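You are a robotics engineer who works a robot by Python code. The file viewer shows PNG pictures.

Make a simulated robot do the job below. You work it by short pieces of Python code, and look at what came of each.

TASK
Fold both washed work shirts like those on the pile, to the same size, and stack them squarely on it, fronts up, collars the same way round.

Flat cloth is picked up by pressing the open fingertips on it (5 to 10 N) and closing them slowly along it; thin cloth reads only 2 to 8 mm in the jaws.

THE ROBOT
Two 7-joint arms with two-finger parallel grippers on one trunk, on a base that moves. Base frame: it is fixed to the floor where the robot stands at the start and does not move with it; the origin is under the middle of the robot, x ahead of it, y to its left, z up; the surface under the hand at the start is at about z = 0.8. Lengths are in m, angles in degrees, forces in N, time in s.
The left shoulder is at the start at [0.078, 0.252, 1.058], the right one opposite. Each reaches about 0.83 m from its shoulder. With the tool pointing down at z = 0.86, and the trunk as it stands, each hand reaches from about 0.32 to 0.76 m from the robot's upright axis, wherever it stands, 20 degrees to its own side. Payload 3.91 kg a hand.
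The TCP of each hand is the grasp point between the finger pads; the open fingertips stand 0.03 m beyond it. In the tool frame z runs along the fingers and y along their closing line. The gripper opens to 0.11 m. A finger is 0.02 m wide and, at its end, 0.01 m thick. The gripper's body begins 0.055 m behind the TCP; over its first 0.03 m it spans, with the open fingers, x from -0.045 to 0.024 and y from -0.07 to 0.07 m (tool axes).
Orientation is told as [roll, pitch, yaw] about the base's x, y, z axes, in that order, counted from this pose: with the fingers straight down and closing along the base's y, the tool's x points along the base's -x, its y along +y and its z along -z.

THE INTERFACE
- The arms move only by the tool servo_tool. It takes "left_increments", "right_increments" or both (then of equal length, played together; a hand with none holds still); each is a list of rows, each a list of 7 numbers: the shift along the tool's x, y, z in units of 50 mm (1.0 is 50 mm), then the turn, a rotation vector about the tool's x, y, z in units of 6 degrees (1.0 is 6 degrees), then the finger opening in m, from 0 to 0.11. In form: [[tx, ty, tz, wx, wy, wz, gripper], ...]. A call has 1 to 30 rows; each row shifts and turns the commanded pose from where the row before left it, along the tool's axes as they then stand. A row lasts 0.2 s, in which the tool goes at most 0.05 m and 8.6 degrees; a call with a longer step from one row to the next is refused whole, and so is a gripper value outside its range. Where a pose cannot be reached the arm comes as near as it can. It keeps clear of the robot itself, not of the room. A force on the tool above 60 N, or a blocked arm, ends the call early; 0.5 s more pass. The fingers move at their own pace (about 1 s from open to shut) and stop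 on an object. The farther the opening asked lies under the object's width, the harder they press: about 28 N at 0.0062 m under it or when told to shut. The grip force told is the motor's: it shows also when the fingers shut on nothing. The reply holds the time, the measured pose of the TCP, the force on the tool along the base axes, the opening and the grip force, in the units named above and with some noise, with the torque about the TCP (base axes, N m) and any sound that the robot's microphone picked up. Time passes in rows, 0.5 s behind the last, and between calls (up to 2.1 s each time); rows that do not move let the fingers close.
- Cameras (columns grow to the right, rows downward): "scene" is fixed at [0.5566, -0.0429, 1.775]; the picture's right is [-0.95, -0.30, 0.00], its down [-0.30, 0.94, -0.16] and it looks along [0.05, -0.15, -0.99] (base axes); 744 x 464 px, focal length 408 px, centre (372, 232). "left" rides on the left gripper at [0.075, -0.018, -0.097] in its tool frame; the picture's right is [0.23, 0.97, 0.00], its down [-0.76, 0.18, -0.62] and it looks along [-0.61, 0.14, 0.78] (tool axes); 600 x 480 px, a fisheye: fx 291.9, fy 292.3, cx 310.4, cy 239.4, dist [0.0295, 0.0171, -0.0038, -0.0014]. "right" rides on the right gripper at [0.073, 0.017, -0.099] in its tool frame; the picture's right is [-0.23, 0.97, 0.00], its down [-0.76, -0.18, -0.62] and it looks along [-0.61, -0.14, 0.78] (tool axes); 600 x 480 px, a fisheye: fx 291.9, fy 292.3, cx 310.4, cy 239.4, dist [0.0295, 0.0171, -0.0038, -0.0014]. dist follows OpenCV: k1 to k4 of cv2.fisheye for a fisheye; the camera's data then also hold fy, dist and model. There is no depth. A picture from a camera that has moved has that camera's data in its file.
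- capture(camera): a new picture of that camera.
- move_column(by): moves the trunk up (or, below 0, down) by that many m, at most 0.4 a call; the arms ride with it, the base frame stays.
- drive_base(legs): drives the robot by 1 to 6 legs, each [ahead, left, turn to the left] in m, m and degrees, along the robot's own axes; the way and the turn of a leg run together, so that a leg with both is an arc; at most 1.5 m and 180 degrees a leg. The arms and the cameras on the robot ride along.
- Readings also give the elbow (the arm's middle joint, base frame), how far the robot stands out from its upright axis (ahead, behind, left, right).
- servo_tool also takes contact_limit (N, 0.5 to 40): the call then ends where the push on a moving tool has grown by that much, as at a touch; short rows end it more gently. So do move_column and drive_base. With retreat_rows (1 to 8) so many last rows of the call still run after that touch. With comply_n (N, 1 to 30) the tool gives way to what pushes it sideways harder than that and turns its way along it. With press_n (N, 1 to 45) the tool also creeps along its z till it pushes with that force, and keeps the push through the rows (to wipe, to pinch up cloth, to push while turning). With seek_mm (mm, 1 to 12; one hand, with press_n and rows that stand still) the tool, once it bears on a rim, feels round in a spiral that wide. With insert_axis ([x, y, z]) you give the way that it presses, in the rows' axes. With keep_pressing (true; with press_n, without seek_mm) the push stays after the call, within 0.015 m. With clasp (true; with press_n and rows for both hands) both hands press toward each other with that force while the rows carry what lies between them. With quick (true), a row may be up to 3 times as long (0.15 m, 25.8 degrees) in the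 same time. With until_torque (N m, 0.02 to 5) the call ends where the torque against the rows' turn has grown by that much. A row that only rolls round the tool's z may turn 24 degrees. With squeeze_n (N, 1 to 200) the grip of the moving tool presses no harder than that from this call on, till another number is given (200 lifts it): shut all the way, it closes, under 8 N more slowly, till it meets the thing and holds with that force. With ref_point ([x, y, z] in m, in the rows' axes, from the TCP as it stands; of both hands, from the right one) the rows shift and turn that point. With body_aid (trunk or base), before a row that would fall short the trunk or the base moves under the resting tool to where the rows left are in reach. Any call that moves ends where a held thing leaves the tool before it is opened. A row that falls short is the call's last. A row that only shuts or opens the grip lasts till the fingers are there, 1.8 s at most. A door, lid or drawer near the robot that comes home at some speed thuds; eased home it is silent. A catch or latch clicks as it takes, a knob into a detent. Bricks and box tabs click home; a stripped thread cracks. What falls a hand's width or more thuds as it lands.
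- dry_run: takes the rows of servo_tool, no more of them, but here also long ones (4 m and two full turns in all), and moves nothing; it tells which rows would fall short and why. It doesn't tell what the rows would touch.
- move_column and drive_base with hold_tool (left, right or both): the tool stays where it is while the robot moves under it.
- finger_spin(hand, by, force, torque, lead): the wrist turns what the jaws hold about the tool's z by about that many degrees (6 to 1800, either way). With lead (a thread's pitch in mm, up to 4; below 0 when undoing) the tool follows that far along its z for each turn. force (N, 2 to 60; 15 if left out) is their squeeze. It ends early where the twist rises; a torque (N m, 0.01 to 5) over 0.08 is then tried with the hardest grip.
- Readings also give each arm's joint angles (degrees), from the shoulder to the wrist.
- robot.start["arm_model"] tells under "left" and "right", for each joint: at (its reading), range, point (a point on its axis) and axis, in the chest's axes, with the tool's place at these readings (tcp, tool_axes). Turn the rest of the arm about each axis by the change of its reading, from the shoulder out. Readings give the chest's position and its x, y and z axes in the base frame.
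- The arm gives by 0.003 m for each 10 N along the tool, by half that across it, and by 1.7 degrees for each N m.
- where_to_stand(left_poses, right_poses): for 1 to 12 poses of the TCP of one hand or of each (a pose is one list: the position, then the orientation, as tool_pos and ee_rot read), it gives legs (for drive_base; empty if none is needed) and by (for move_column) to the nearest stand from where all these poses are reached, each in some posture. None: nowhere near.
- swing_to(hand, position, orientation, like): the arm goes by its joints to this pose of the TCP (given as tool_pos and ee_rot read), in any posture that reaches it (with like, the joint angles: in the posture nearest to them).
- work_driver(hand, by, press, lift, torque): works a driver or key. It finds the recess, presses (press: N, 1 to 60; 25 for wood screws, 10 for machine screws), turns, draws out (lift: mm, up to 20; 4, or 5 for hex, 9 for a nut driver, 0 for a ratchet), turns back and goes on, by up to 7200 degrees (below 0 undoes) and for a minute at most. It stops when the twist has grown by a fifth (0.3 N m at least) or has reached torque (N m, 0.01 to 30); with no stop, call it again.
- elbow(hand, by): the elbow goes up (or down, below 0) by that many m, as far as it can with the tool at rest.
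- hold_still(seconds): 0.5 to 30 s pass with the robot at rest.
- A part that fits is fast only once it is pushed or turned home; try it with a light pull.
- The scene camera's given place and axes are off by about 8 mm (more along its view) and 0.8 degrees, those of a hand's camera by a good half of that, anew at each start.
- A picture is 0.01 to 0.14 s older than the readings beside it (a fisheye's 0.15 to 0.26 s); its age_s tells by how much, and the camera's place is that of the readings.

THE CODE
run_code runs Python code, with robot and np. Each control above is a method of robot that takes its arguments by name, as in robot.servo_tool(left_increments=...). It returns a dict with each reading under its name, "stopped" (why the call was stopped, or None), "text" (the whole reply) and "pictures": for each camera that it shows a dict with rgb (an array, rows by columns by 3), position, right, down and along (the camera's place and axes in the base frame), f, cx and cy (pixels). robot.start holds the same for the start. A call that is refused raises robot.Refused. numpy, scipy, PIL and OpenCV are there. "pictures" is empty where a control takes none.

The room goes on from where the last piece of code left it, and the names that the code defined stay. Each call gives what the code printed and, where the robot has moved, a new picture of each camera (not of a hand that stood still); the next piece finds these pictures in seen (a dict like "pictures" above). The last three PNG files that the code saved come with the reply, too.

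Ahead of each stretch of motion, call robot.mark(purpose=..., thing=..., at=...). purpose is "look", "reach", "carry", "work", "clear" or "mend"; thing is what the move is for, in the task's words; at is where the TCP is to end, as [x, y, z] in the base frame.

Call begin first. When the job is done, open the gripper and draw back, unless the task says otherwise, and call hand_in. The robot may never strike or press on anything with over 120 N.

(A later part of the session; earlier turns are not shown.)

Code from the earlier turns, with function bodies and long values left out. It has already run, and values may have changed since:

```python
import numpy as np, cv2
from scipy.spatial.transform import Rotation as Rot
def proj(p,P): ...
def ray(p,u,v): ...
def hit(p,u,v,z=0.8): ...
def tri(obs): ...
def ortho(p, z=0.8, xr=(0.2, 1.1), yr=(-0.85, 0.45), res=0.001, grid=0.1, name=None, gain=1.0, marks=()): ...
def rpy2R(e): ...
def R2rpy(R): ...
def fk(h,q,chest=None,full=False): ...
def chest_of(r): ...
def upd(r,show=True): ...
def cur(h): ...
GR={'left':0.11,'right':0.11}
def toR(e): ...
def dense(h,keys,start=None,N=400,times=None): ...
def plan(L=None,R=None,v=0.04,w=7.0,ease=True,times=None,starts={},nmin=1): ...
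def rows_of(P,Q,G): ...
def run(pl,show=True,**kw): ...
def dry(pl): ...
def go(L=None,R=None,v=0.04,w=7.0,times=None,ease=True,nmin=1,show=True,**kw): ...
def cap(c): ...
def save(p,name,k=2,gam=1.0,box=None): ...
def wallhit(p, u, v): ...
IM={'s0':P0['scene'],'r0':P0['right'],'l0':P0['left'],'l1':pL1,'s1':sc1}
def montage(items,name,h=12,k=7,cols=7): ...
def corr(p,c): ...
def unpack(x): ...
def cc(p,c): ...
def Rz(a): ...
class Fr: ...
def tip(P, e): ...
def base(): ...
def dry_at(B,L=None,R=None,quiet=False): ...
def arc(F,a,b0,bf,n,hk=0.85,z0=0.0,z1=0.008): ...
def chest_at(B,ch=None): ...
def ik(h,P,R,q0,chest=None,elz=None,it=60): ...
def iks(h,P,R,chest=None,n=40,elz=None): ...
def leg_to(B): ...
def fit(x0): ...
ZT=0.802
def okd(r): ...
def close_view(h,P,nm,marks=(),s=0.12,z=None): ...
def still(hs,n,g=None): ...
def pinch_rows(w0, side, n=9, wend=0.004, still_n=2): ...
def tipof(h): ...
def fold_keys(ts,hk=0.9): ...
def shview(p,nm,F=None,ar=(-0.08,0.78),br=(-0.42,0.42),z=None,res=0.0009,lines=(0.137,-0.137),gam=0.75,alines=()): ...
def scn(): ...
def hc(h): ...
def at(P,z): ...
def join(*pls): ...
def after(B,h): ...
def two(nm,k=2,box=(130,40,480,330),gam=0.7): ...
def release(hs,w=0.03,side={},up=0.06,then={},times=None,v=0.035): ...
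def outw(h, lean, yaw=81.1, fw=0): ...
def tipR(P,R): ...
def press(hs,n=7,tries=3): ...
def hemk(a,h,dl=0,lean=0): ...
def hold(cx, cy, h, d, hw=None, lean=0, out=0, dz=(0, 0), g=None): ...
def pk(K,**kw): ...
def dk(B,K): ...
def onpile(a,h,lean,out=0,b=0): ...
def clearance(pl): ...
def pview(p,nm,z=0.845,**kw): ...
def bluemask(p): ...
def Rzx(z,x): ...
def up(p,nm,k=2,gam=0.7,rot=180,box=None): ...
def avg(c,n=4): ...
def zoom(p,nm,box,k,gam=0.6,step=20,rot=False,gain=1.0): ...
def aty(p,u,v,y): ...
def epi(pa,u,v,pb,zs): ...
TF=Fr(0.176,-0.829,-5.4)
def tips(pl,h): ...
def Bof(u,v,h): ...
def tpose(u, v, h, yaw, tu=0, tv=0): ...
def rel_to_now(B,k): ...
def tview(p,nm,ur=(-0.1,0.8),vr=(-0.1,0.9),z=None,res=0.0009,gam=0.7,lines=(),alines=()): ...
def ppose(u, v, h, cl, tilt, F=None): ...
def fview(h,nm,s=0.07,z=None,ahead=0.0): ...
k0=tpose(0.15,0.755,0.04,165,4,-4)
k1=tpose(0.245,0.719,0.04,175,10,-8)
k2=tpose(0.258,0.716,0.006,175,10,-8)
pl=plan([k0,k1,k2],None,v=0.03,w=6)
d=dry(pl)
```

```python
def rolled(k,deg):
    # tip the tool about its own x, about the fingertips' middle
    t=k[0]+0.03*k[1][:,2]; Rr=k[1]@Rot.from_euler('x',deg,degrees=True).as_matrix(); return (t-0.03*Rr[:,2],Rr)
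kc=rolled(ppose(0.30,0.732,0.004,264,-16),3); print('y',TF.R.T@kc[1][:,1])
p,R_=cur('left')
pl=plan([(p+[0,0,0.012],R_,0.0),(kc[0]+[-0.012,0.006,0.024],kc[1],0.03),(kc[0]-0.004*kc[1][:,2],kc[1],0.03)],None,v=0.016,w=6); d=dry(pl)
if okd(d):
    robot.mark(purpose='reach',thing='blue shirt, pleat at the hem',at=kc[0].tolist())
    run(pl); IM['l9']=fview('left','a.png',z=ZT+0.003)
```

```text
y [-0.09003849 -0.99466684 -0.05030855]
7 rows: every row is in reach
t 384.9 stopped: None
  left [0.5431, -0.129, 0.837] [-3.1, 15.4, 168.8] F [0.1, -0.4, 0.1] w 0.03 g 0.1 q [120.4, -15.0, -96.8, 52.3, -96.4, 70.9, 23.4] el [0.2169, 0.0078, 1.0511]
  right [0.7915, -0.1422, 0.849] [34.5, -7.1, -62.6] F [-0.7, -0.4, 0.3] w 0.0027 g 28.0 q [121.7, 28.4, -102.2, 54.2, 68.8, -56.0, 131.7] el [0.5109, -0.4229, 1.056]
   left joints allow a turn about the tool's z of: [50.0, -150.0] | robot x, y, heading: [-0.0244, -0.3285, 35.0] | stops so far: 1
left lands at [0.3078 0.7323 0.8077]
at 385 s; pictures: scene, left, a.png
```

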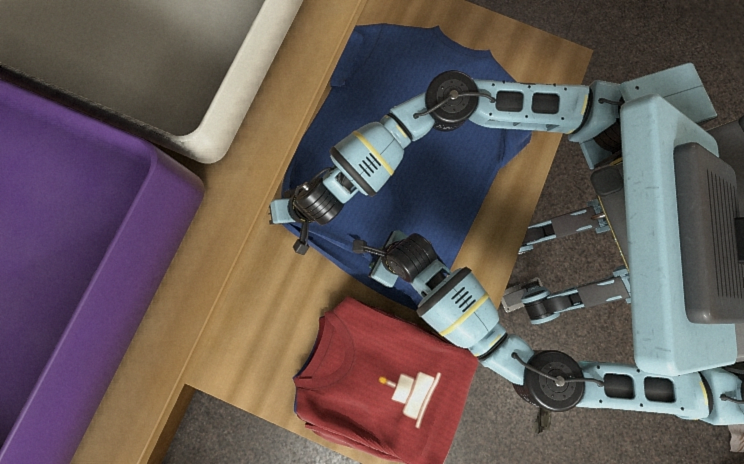

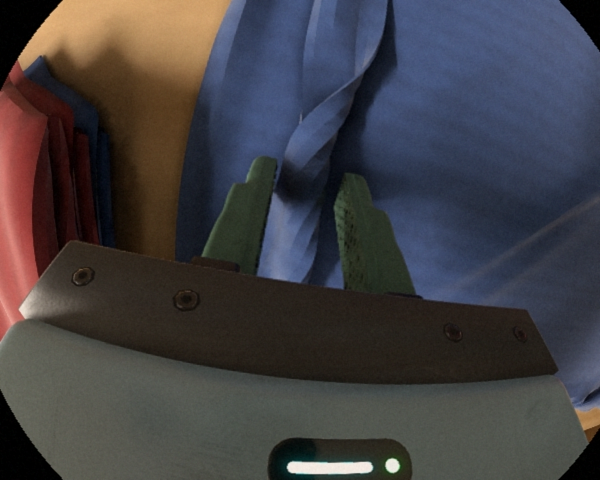

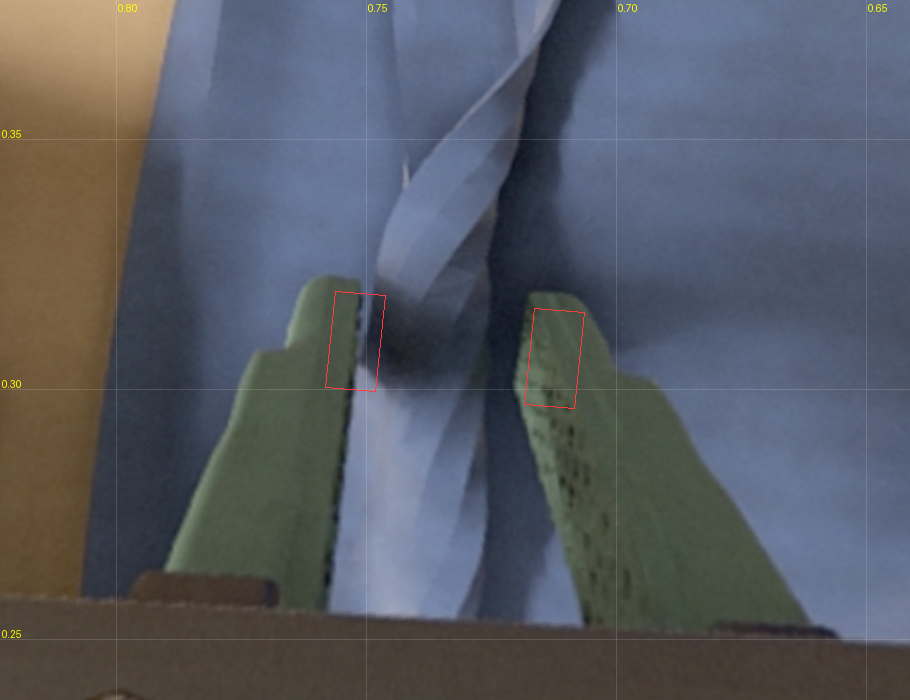

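```python
p,R_=cur('left'); dv=TF.R@np.array([-0.004,-0.009,0])
go([(p+[0,0,0.008]+0.3*dv,R_,0.03),(p+dv+[0,0,0.008],R_,0.03),(p+dv+[0,0,-0.003],R_,0.03)],None,v=0.011,ease=False,show=False)
robot.mark(purpose='work',thing='blue shirt, smooth the hem',at=(p+TF.R@np.array([-0.002,0.014,-0.006])).tolist())
press(['left'],5)
p,R_=cur('left'); ws=np.linspace(0.03,0.076,9); hv=-R_[:,1]*[1,1,0]; hv/=np.linalg.norm(hv); dl=R_.T@hv*(ws[1]-ws[0])/2/0.05
r=upd(robot.servo_tool(left_increments=[[*dl.tolist(),0,0,0,float(w)] for w in ws[1:]],press_n=5,keep_pressing=True)); GR['left']=0.076
```

```text
t 386.9 stopped: None
  left [0.5396, -0.1368, 0.8306] [-3.1, 15.5, 168.9] F [0.4, -0.1, 4.5] w 0.03 g 0.1 q [118.9, -14.8, -93.7, 54.0, -100.4, 72.8, 25.0] el [0.2171, 0.009, 1.0369]
  right [0.7913, -0.1423, 0.8494] [34.5, -7.1, -62.6] F [-0.6, -0.3, 0.2] w 0.0027 g 28.2 q [122.6, 28.7, -102.0, 54.9, 68.8, -56.6, 131.8] el [0.5119, -0.4236, 1.053]
   left joints allow a turn about the tool's z of: [40.0, -150.0] | robot x, y, heading: [-0.0245, -0.3285, 35.0] | stops so far: 1
t 389.0 stopped: None
  left [0.5442, -0.1149, 0.8316] [-2.9, 15.9, 168.6] F [0.1, -2.0, 5.3] w 0.0767 g 0.5 q [118.8, -12.9, -93.2, 53.3, -100.0, 72.1, 22.0] el [0.2139, 0.02, 1.0359]
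  right [0.7914, -0.1426, 0.8493] [34.5, -7.1, -62.6] F [-0.6, -0.3, 0.2] w 0.0027 g 28.4 q [122.6, 28.7, -102.0, 54.9, 68.8, -56.6, 131.8] el [0.5118, -0.4252, 1.0529]
   left joints allow a turn about the tool's z of: [190.0, -150.0] | robot x, y, heading: [-0.0244, -0.3286, 35.0] | stops so far: 1
at 389 s; pictures: scene, left
```

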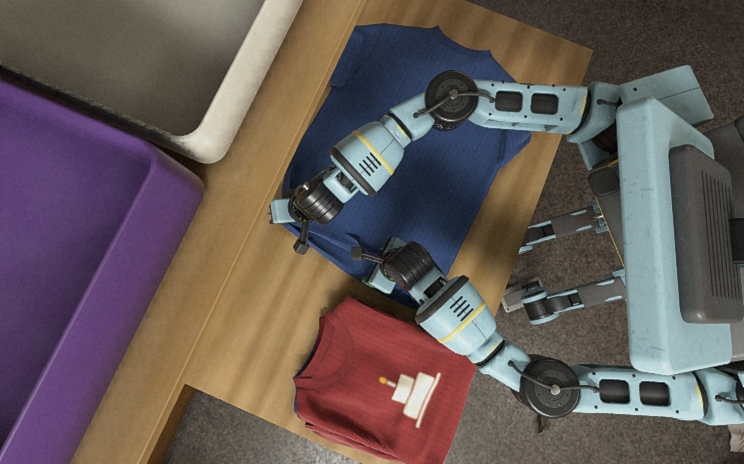

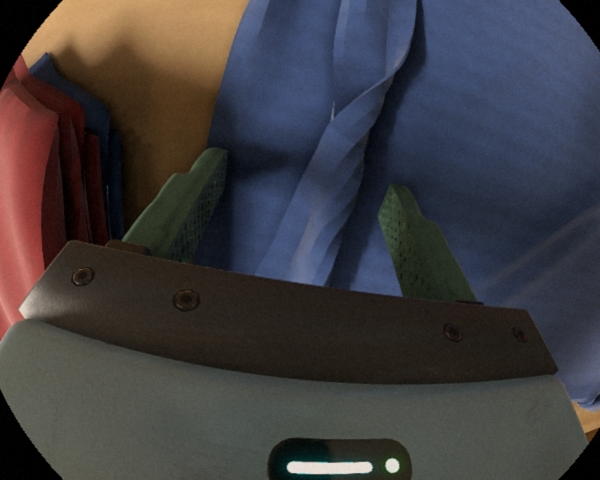

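```python
kR=tpose(0.588,0.778,0.012,-50,35,15)
pl=plan(None,[kR],v=0.01,w=4); d=dry(pl)
if okd(d):
    robot.mark(purpose='work',thing='blue shirt, far hem corner',at=kR[0].tolist())
    r=run(pl); print(TF.inv(tipof('right')))
    IM['l8']=avg('left',3); IM['r8']=avg('right',3); IM['sZ']=avg('scene',3)
    tview(IM['l8'],'a.png',ur=(0.22,0.42),vr=(0.62,0.86),res=0.00025,z=ZT+0.008)
    tview(IM['r8'],'c.png',ur=(0.38,0.64),vr=(0.6,0.86),res=0.00028,z=ZT+0.008)
```

```text
6 rows: every row is in reach
t 390.5 stopped: None
  left [0.5444, -0.1144, 0.8316] [-3.0, 15.9, 168.7] F [0.7, -1.4, 5.2] w 0.0766 g 0.8 q [118.8, -12.9, -93.2, 53.3, -100.0, 72.1, 22.0] el [0.2139, 0.02, 1.0359]
  right [0.8165, -0.1147, 0.8382] [35.3, -11.4, -59.1] F [-2.6, -1.2, 0.5] w 0.0027 g 27.8 q [119.0, 17.6, -99.8, 33.8, 71.1, -52.8, 117.1] el [0.492, -0.363, 1.033]
   right joints allow a turn about the tool's z of: [50.0, -290.0] | robot x, y, heading: [-0.0245, -0.3285, 35.0] | stops so far: 1
[0.58727225 0.777769   0.81222234]
at 391 s; pictures: scene, right, a.png, c.png
```

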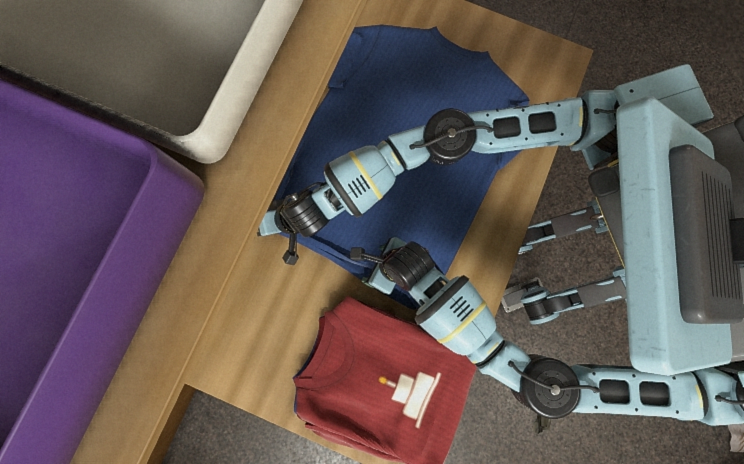

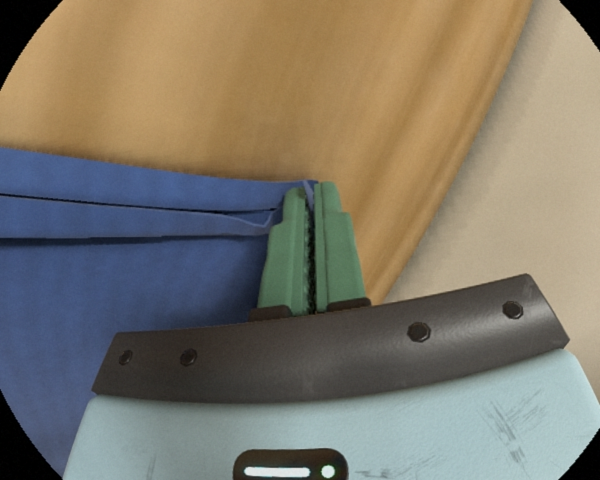

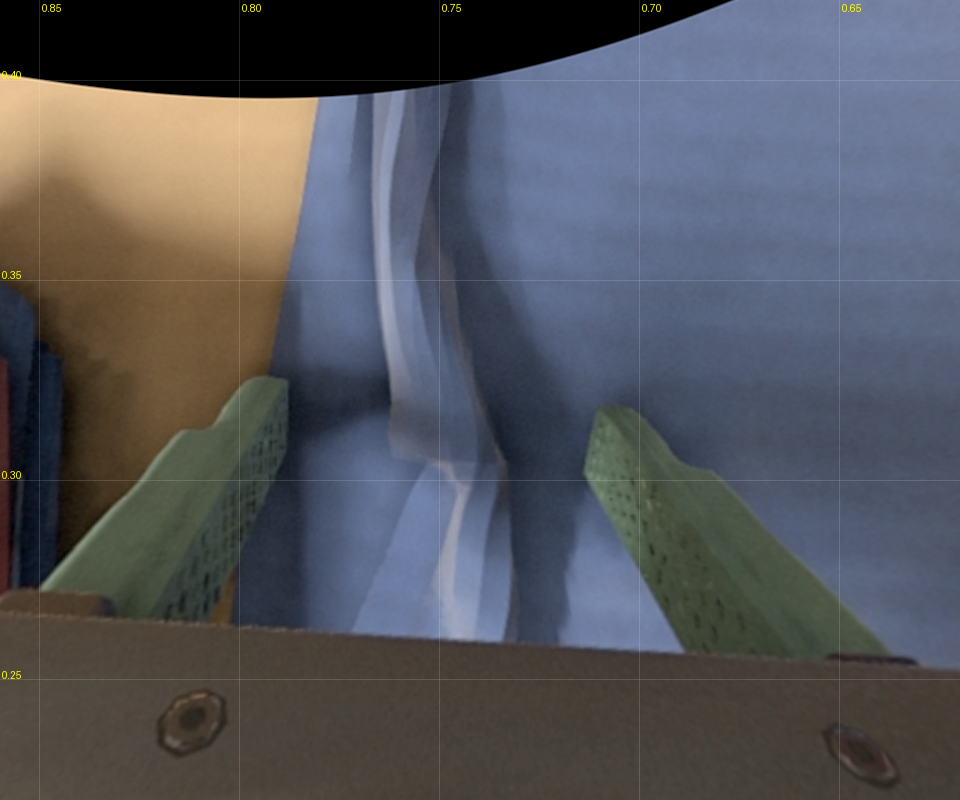

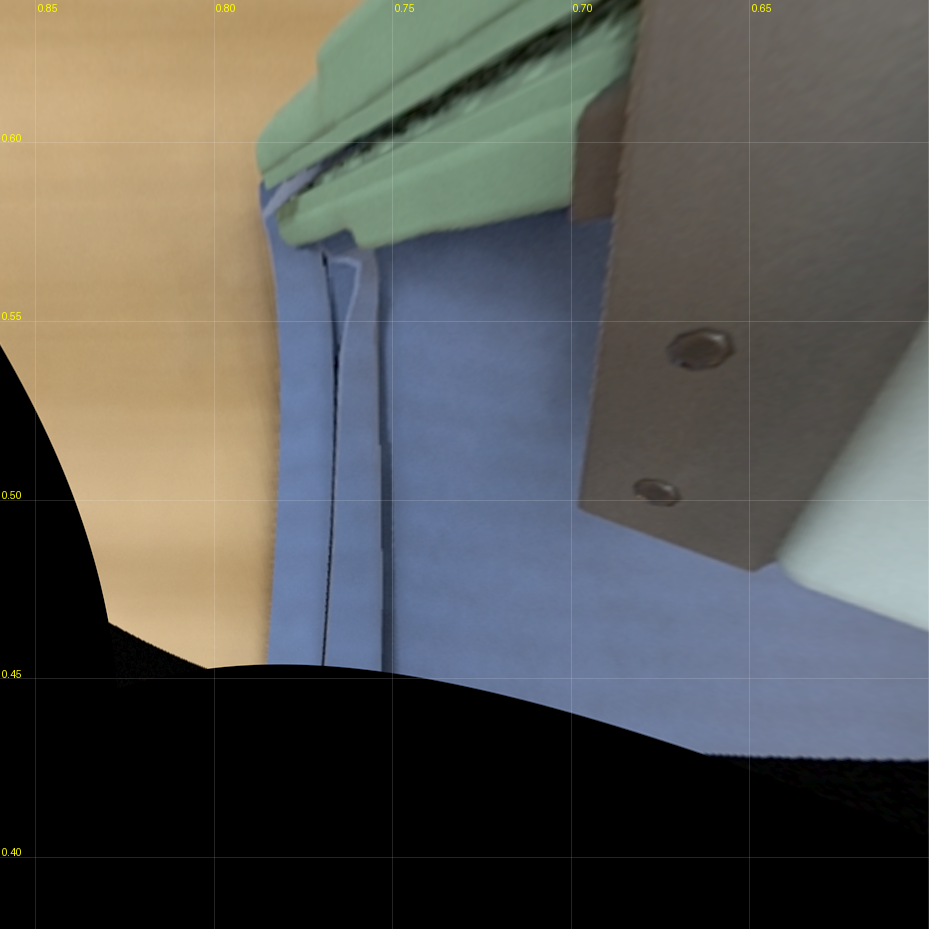

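```python
p,R_=cur('left')
k1=(p+[0,0,0.03],R_,0.07); k2=tpose(0.23,0.76,0.06,125,5,-3)+(0.05,); k3=ppose(0.172,0.778,0.035,168,0)+(0.036,)
pl=plan([k1,k2,k3],None,v=0.03,w=8); d=dry(pl)
if okd(d):
    robot.mark(purpose='reach',thing='blue shirt, near hem corner',at=k3[0].tolist())
    run(pl); IM['l9']=fview('left','a.png',z=ZT+0.002)
    IM['sZ']=avg('scene',3); tview(IM['sZ'],'b.png',ur=(0.0,0.65),vr=(0.0,0.88),res=0.0007,z=ZT+0.006)
```

```text
15 rows: every row is in reach
t 394.8 stopped: None
  left [0.4199, -0.0705, 0.8656] [0.2, -0.5, 72.5] F [0.2, -0.5, 0.1] w 0.0365 g 0.0 q [122.7, 4.4, -90.8, 81.3, -90.0, 89.6, -65.7] el [0.172, 0.1111, 1.0591]
  right [0.817, -0.1147, 0.8378] [35.4, -11.4, -59.1] F [-1.1, -1.1, 0.3] w 0.0027 g 28.2 q [118.9, 17.6, -99.8, 33.9, 71.0, -52.7, 117.3] el [0.4928, -0.3629, 1.033]
   left joints allow a turn about the tool's z of: [100.0, -240.0] | robot x, y, heading: [-0.0245, -0.3285, 35.0] | stops so far: 1
left lands at [0.1713 0.7787 0.8041]
at 395 s; pictures: scene, left, a.png, b.png
```

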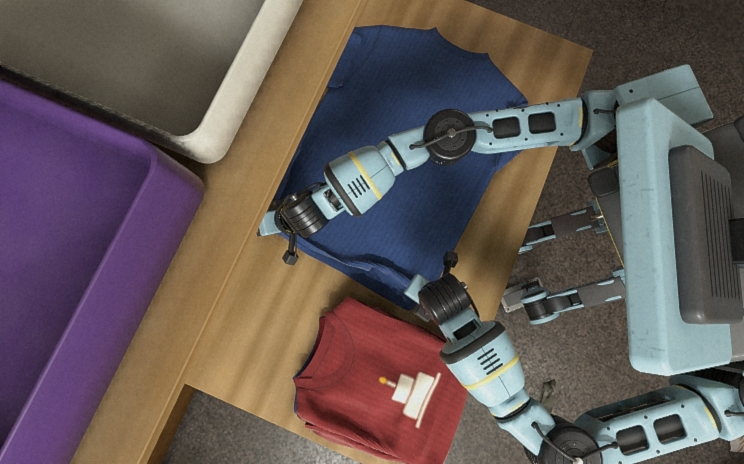

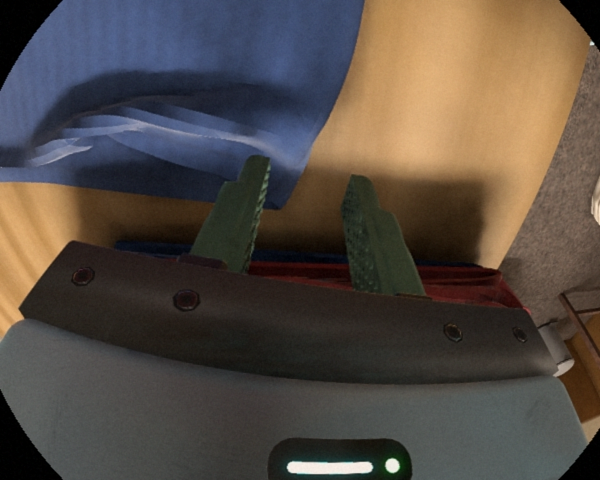

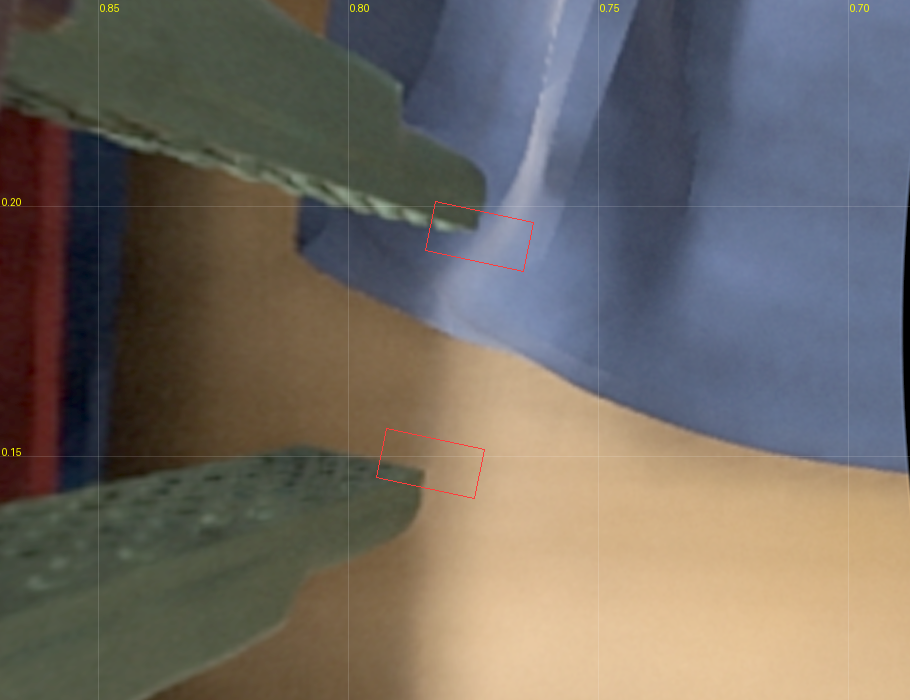

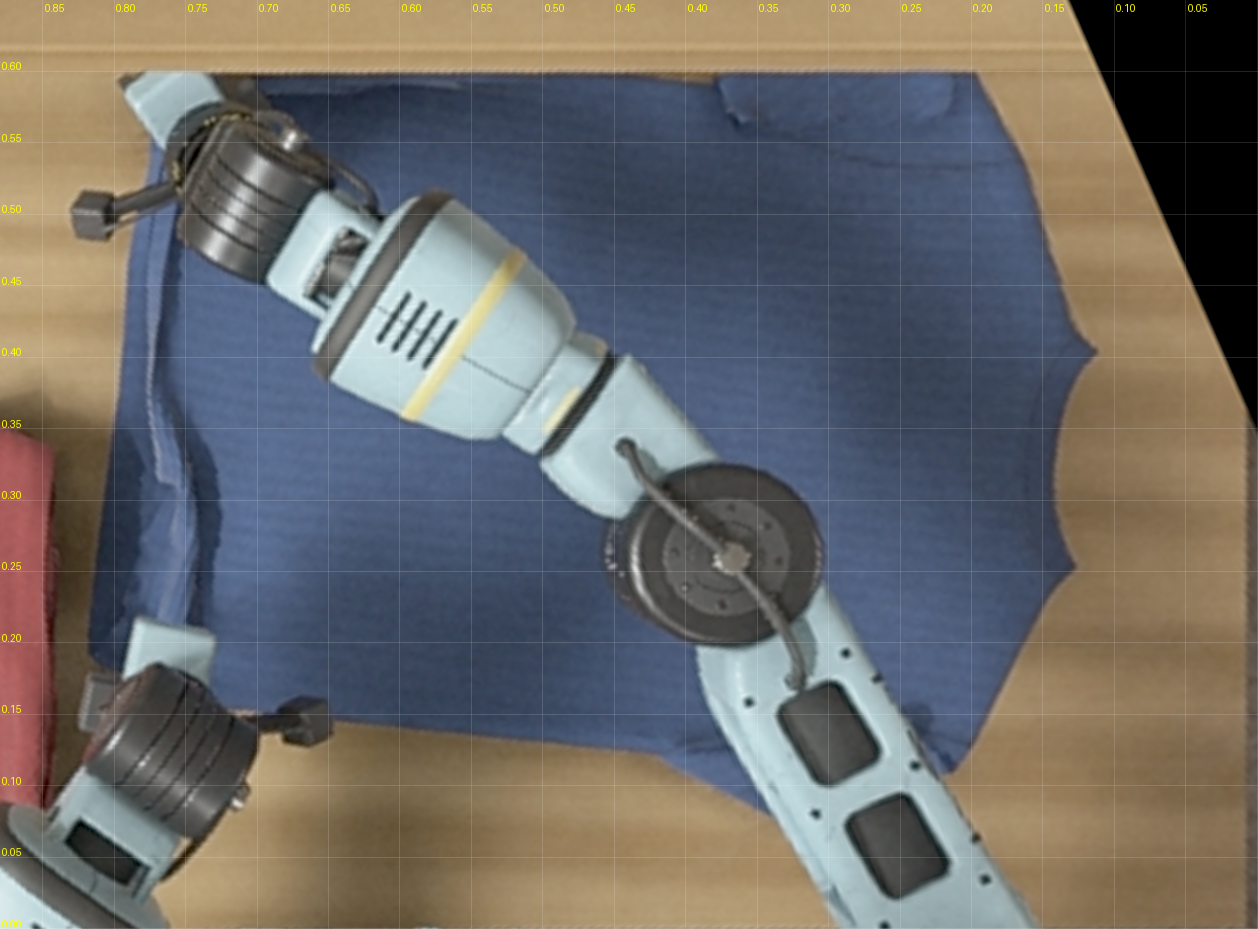

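```python
k=ppose(0.1965,0.789,0.006,166,0)
robot.mark(purpose='reach',thing='blue shirt, near hem corner',at=k[0].tolist())
go([(k[0]+[0,0,0.016],k[1],0.036),k+(0.036,)],None,v=0.02,show=False)
press(['left'],7)
IM['l9']=fview('left','a.png',z=ZT-0.002)
```

```text
t 397.3 stopped: None
  left [0.446, -0.0615, 0.8292] [0.1, 0.3, 70.8] F [-1.0, 0.3, 6.7] w 0.0353 g 0.0 q [119.2, 1.1, -92.4, 71.9, -92.0, 86.6, -73.4] el [0.1809, 0.0939, 1.0383]
  right [0.8167, -0.1148, 0.838] [35.4, -11.4, -59.1] F [-1.0, -0.7, 0.3] w 0.0027 g 27.8 q [118.9, 17.6, -99.8, 33.9, 71.0, -52.7, 117.2] el [0.4928, -0.3629, 1.033]
   left joints allow a turn about the tool's z of: [90.0, -240.0] | robot x, y, heading: [-0.0245, -0.3285, 35.0] | stops so far: 1
left lands at [0.1965 0.7894 0.8001]
at 397 s; pictures: scene, left, a.png
```

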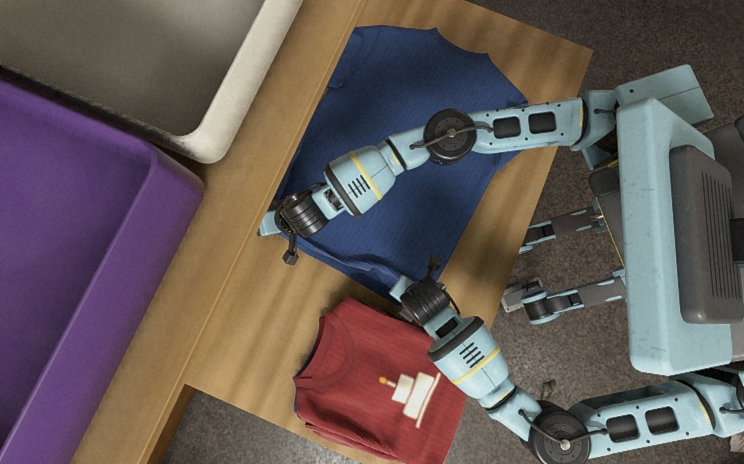

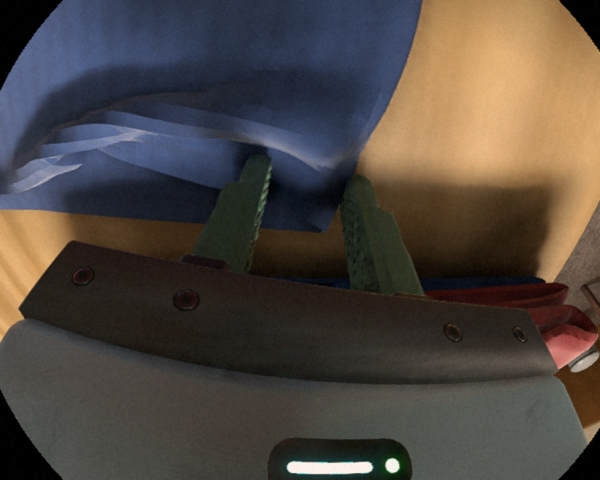

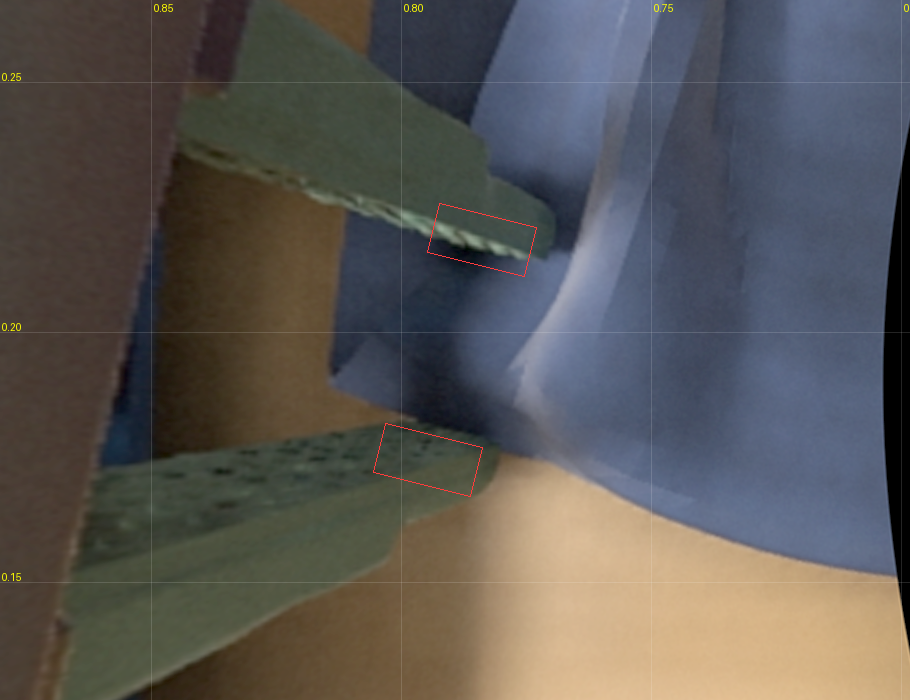

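```python
r=upd(robot.servo_tool(left_increments=pinch_rows(0.036,-1),press_n=7)); GR['left']=0
print(TF.inv(tipof('left')),TF.inv(tipof('right')),np.linalg.norm(tipof('left')-tipof('right')))
```

```text
t 399.9 stopped: None
  left [0.4604, -0.0665, 0.8292] [0.1, 0.4, 70.8] F [-1.6, 0.0, 6.5] w 0.0043 g 5.4 q [119.1, -1.8, -92.3, 66.7, -91.8, 86.7, -75.7] el [0.19, 0.0801, 1.0379]
  right [0.8167, -0.1147, 0.8381] [35.4, -11.4, -59.1] F [-0.9, -0.9, 0.2] w 0.0027 g 27.7 q [118.9, 17.6, -99.8, 33.9, 71.0, -52.7, 117.2] el [0.4928, -0.3629, 1.033]
   left joints allow a turn about the tool's z of: [90.0, -250.0] | robot x, y, heading: [-0.0245, -0.3285, 35.0] | stops so far: 1
[0.21127943 0.7856895  0.79913096] [0.58750224 0.77781793 0.81215204] 0.37653036204972185
at 400 s; pictures: scene, left
```

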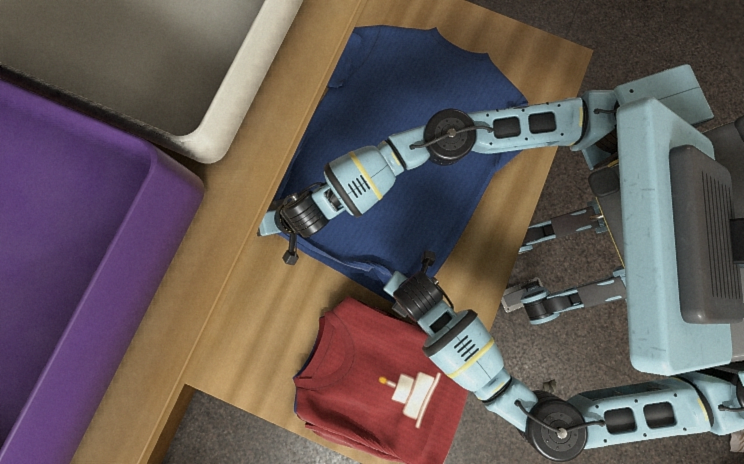

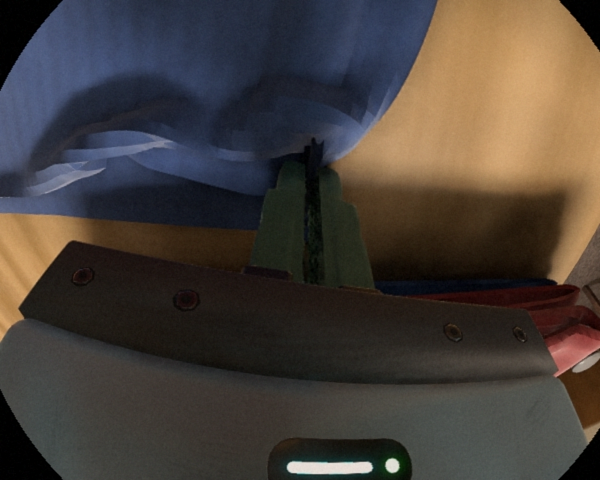

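```python
k=tpose(0.190,0.790,0.016,84,8,0)
robot.mark(purpose='work',thing='blue shirt, straighten the hem',at=k[0].tolist())
r=go([k],None,v=0.009,w=4)
print(np.linalg.norm(tipof('left')-tipof('right')))
IM['sZ']=avg('scene',3); tview(IM['sZ'],'b.png',ur=(0.0,0.65),vr=(0.45,0.88),res=0.0006,z=ZT+0.008)
```

```text
t 401.2 stopped: None
  left [0.4358, -0.06, 0.8438] [-8.0, -0.8, 78.3] F [0.5, -0.6, 0.1] w 0.0041 g 4.9 q [120.3, 7.5, -91.6, 84.2, -96.7, 81.4, -59.5] el [0.1611, 0.1251, 1.0449]
  right [0.8171, -0.1149, 0.838] [35.4, -11.4, -59.1] F [-1.0, -1.0, 0.3] w 0.0027 g 28.1 q [119.0, 17.6, -99.8, 33.9, 71.0, -52.7, 117.2] el [0.4928, -0.3629, 1.033]
   left joints allow a turn about the tool's z of: [110.0, -250.0] | robot x, y, heading: [-0.0244, -0.3285, 35.0] | stops so far: 1
0.3976419787051642
at 401 s; pictures: scene, left, b.png
```

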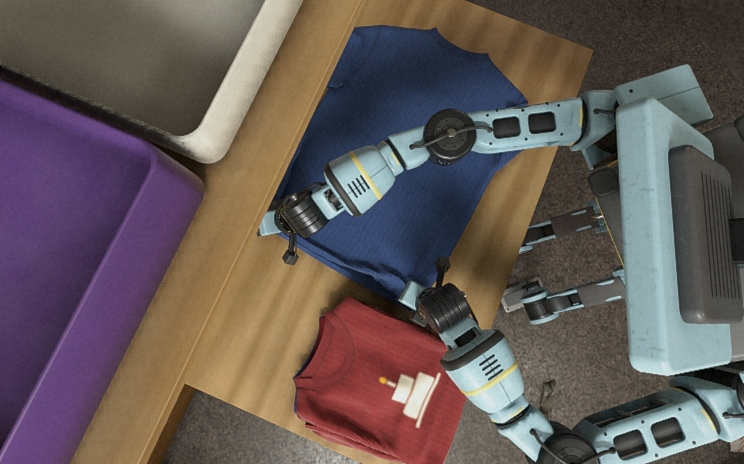

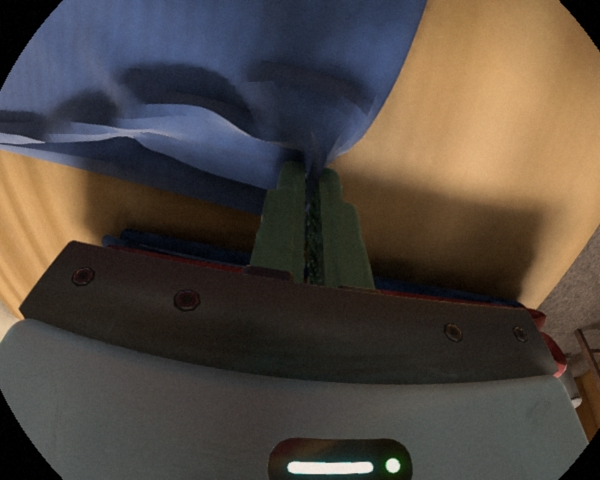

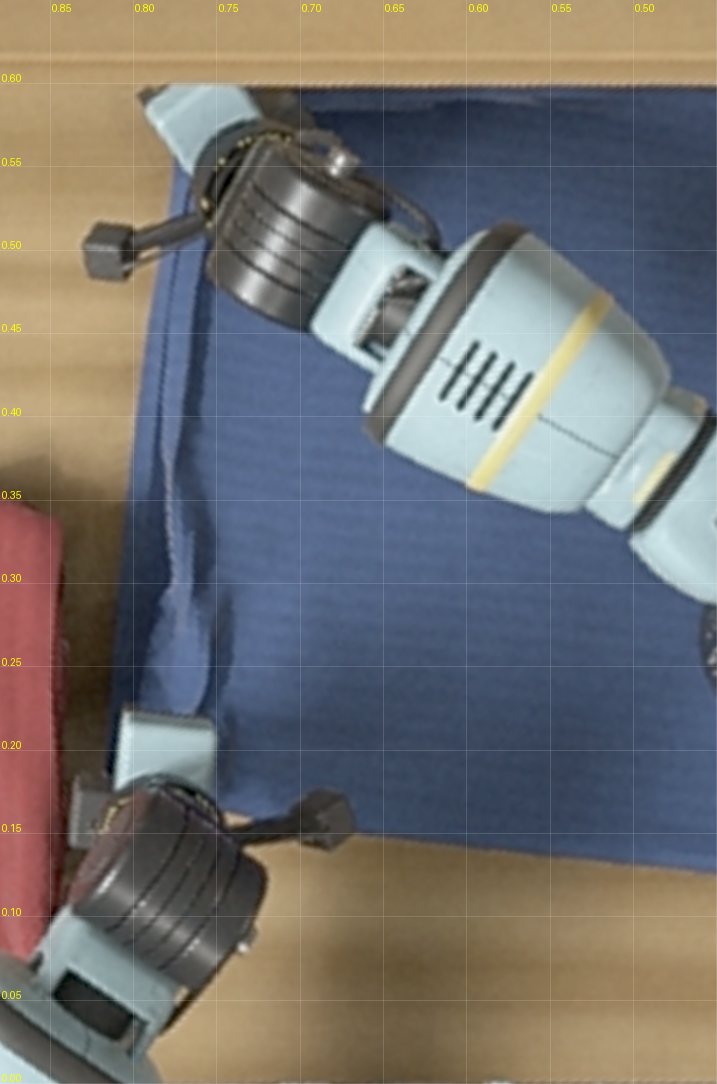

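```python
k=tpose(0.174,0.795,0.014,86,12,0)
robot.mark(purpose='work',thing='blue shirt, straighten the hem',at=k[0].tolist())
r=go([k],None,v=0.007,w=4)
print(np.linalg.norm(tipof('left')-tipof('right')))
IM['sZ']=avg('scene',3); tview(IM['sZ'],'b.png',ur=(0.0,0.65),vr=(0.45,0.88),res=0.0006,z=ZT+0.008)
save(avg('right',2),'a.png',1.5,0.7)
```

```text
t 402.6 stopped: None
  left [0.4183, -0.054, 0.8456] [-11.5, -0.9, 80.7] F [1.5, -0.8, 0.1] w 0.0041 g 5.1 q [120.2, 12.2, -91.7, 92.5, -99.9, 79.2, -53.3] el [0.143, 0.1459, 1.0441]
  right [0.8169, -0.1147, 0.8378] [35.4, -11.3, -59.1] F [-1.8, -0.7, 0.1] w 0.0027 g 28.3 q [119.0, 17.6, -99.8, 34.0, 71.1, -52.8, 117.2] el [0.4928, -0.3629, 1.033]
   left joints allow a turn about the tool's z of: [120.0, -230.0] | robot x, y, heading: [-0.0244, -0.3285, 35.0] | stops so far: 1
0.41373947270359335
at 403 s; pictures: scene, left, b.png, a.png
```

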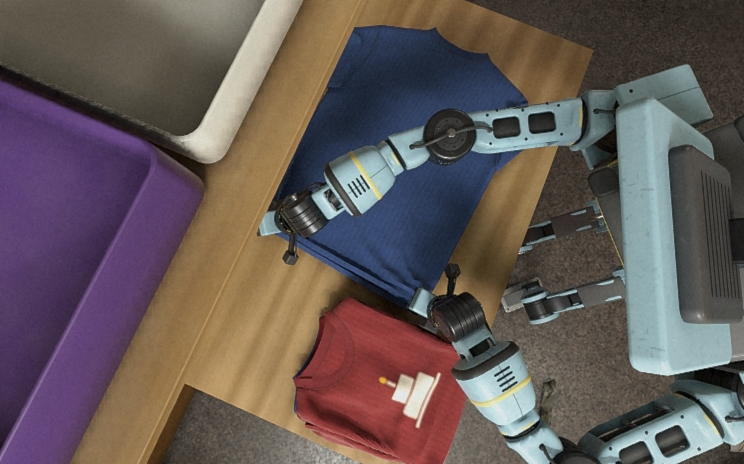

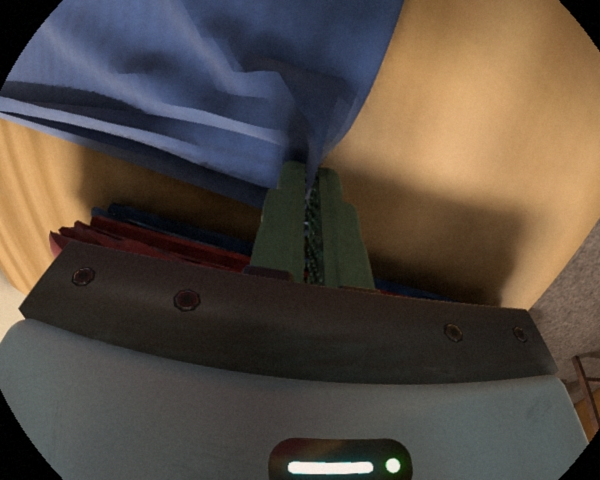

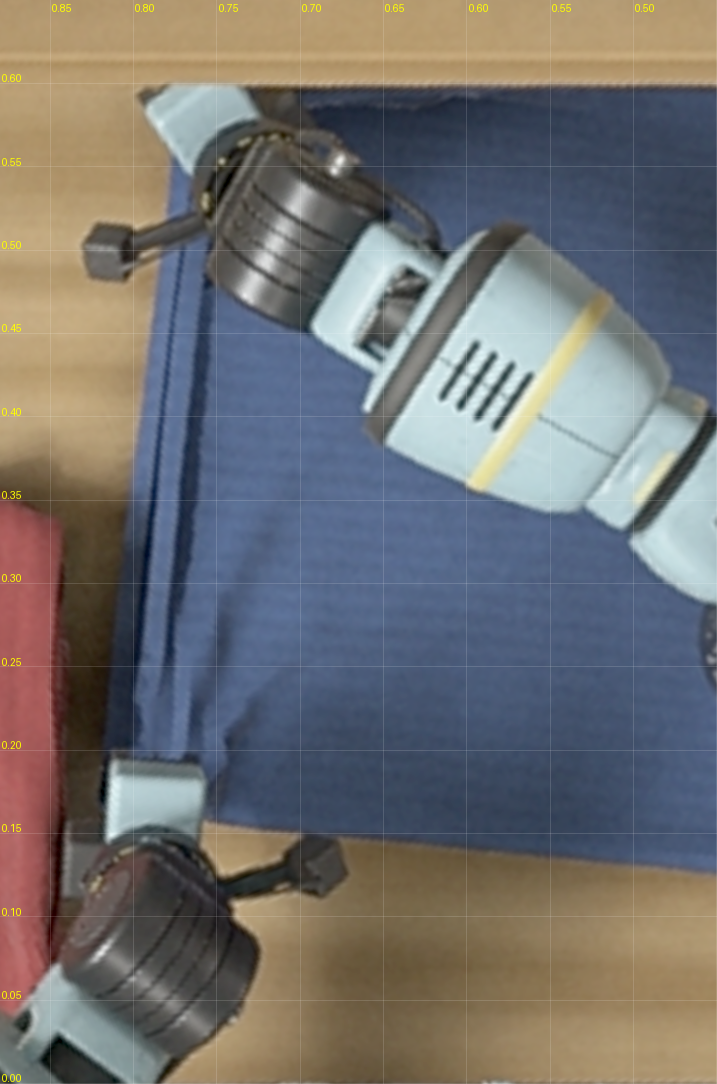

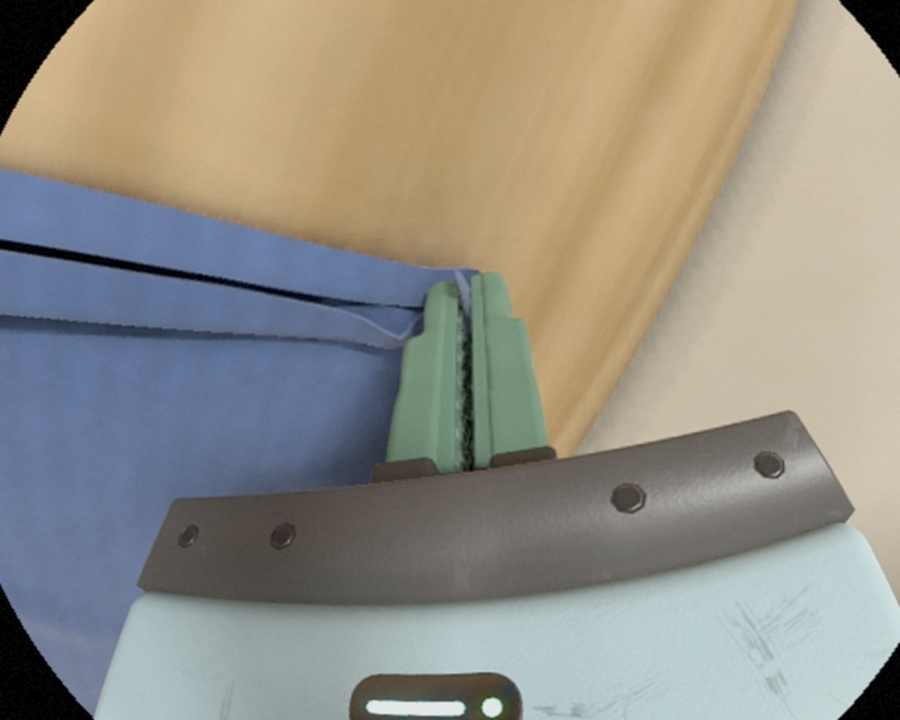

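```python
k1=tpose(0.588,0.779,0.008,-50,36,15); k2=tpose(0.594,0.783,0.009,-50,38,15); k3=tpose(0.612,0.793,0.014,-50,42,17); k4=tpose(0.59,0.77,0.07,-40,38,15); k5=tpose(0.40,0.45,0.16,30,15,0)
a=plan(None,[k1],v=0.012,ease=False,nmin=1)
b_=plan(None,[k2+(0.018,)],v=1,ease=False,nmin=2,starts={'right':k1})
GR['right']=0.018; c=plan(None,[k3+(0.018,)],v=0.01,ease=False,starts={'right':k2}); e_=plan(None,[k4+(0.03,),k5+(0.036,)],v=0.04,w=8,starts={'right':k3}); GR['right']=0
pl=join(join(join(a,b_),c),e_); d=dry(pl)
if okd(d):
    robot.mark(purpose='clear',thing='blue shirt, far hem corner',at=k5[0].tolist())
    r=run(pl)
```

```text
18 rows: every row is in reach
t 406.8 stopped: None
  left [0.4181, -0.0537, 0.845] [-11.9, -1.1, 80.7] F [0.5, -0.4, 0.1] w 0.0041 g 5.0 q [120.1, 12.3, -91.8, 92.8, -100.5, 78.9, -53.0] el [0.1418, 0.147, 1.0441]
  right [0.6096, -0.4171, 0.9913] [-7.9, -13.1, 25.6] F [0.0, 0.1, 0.0] w 0.0368 g 0.1 q [150.2, 75.9, -101.0, 113.8, 87.5, -98.7, 46.3] el [0.447, -0.6911, 1.105]
   right joints allow a turn about the tool's z of: [120.0, -210.0] | robot x, y, heading: [-0.0244, -0.3285, 35.0] | stops so far: 1
at 407 s; pictures: scene, right
```

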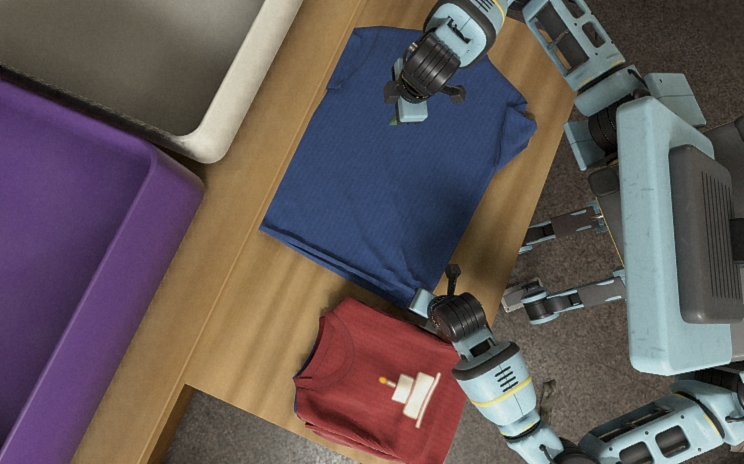

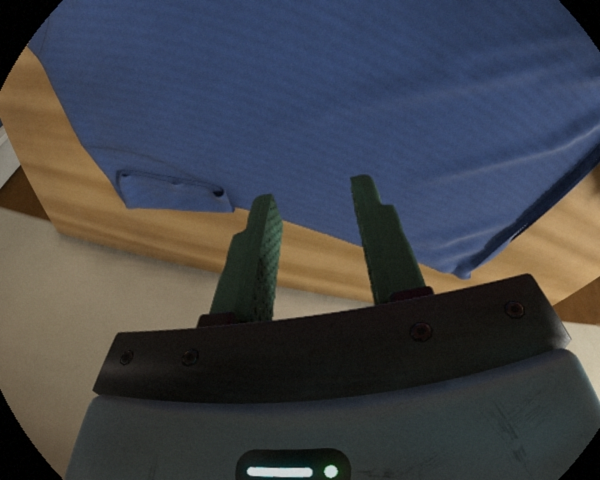

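```python
IM['r10']=avg('right',4); IM['s10']=avg('scene',6)
tview(IM['r10'],'a.png',ur=(0.35,0.75),vr=(0.08,0.86),res=0.0006,z=ZT+0.005)
tview(IM['s10'],'b.png',ur=(0.0,0.65),vr=(0.05,0.88),res=0.0007,z=ZT+0.005)
tview(IM['s10'],'c.png',ur=(0.02,0.24),vr=(0.15,0.47),res=0.0003,z=ZT+0.008,gam=0.6)
```

```text
at 407 s; pictures: a.png, b.png, c.png
```

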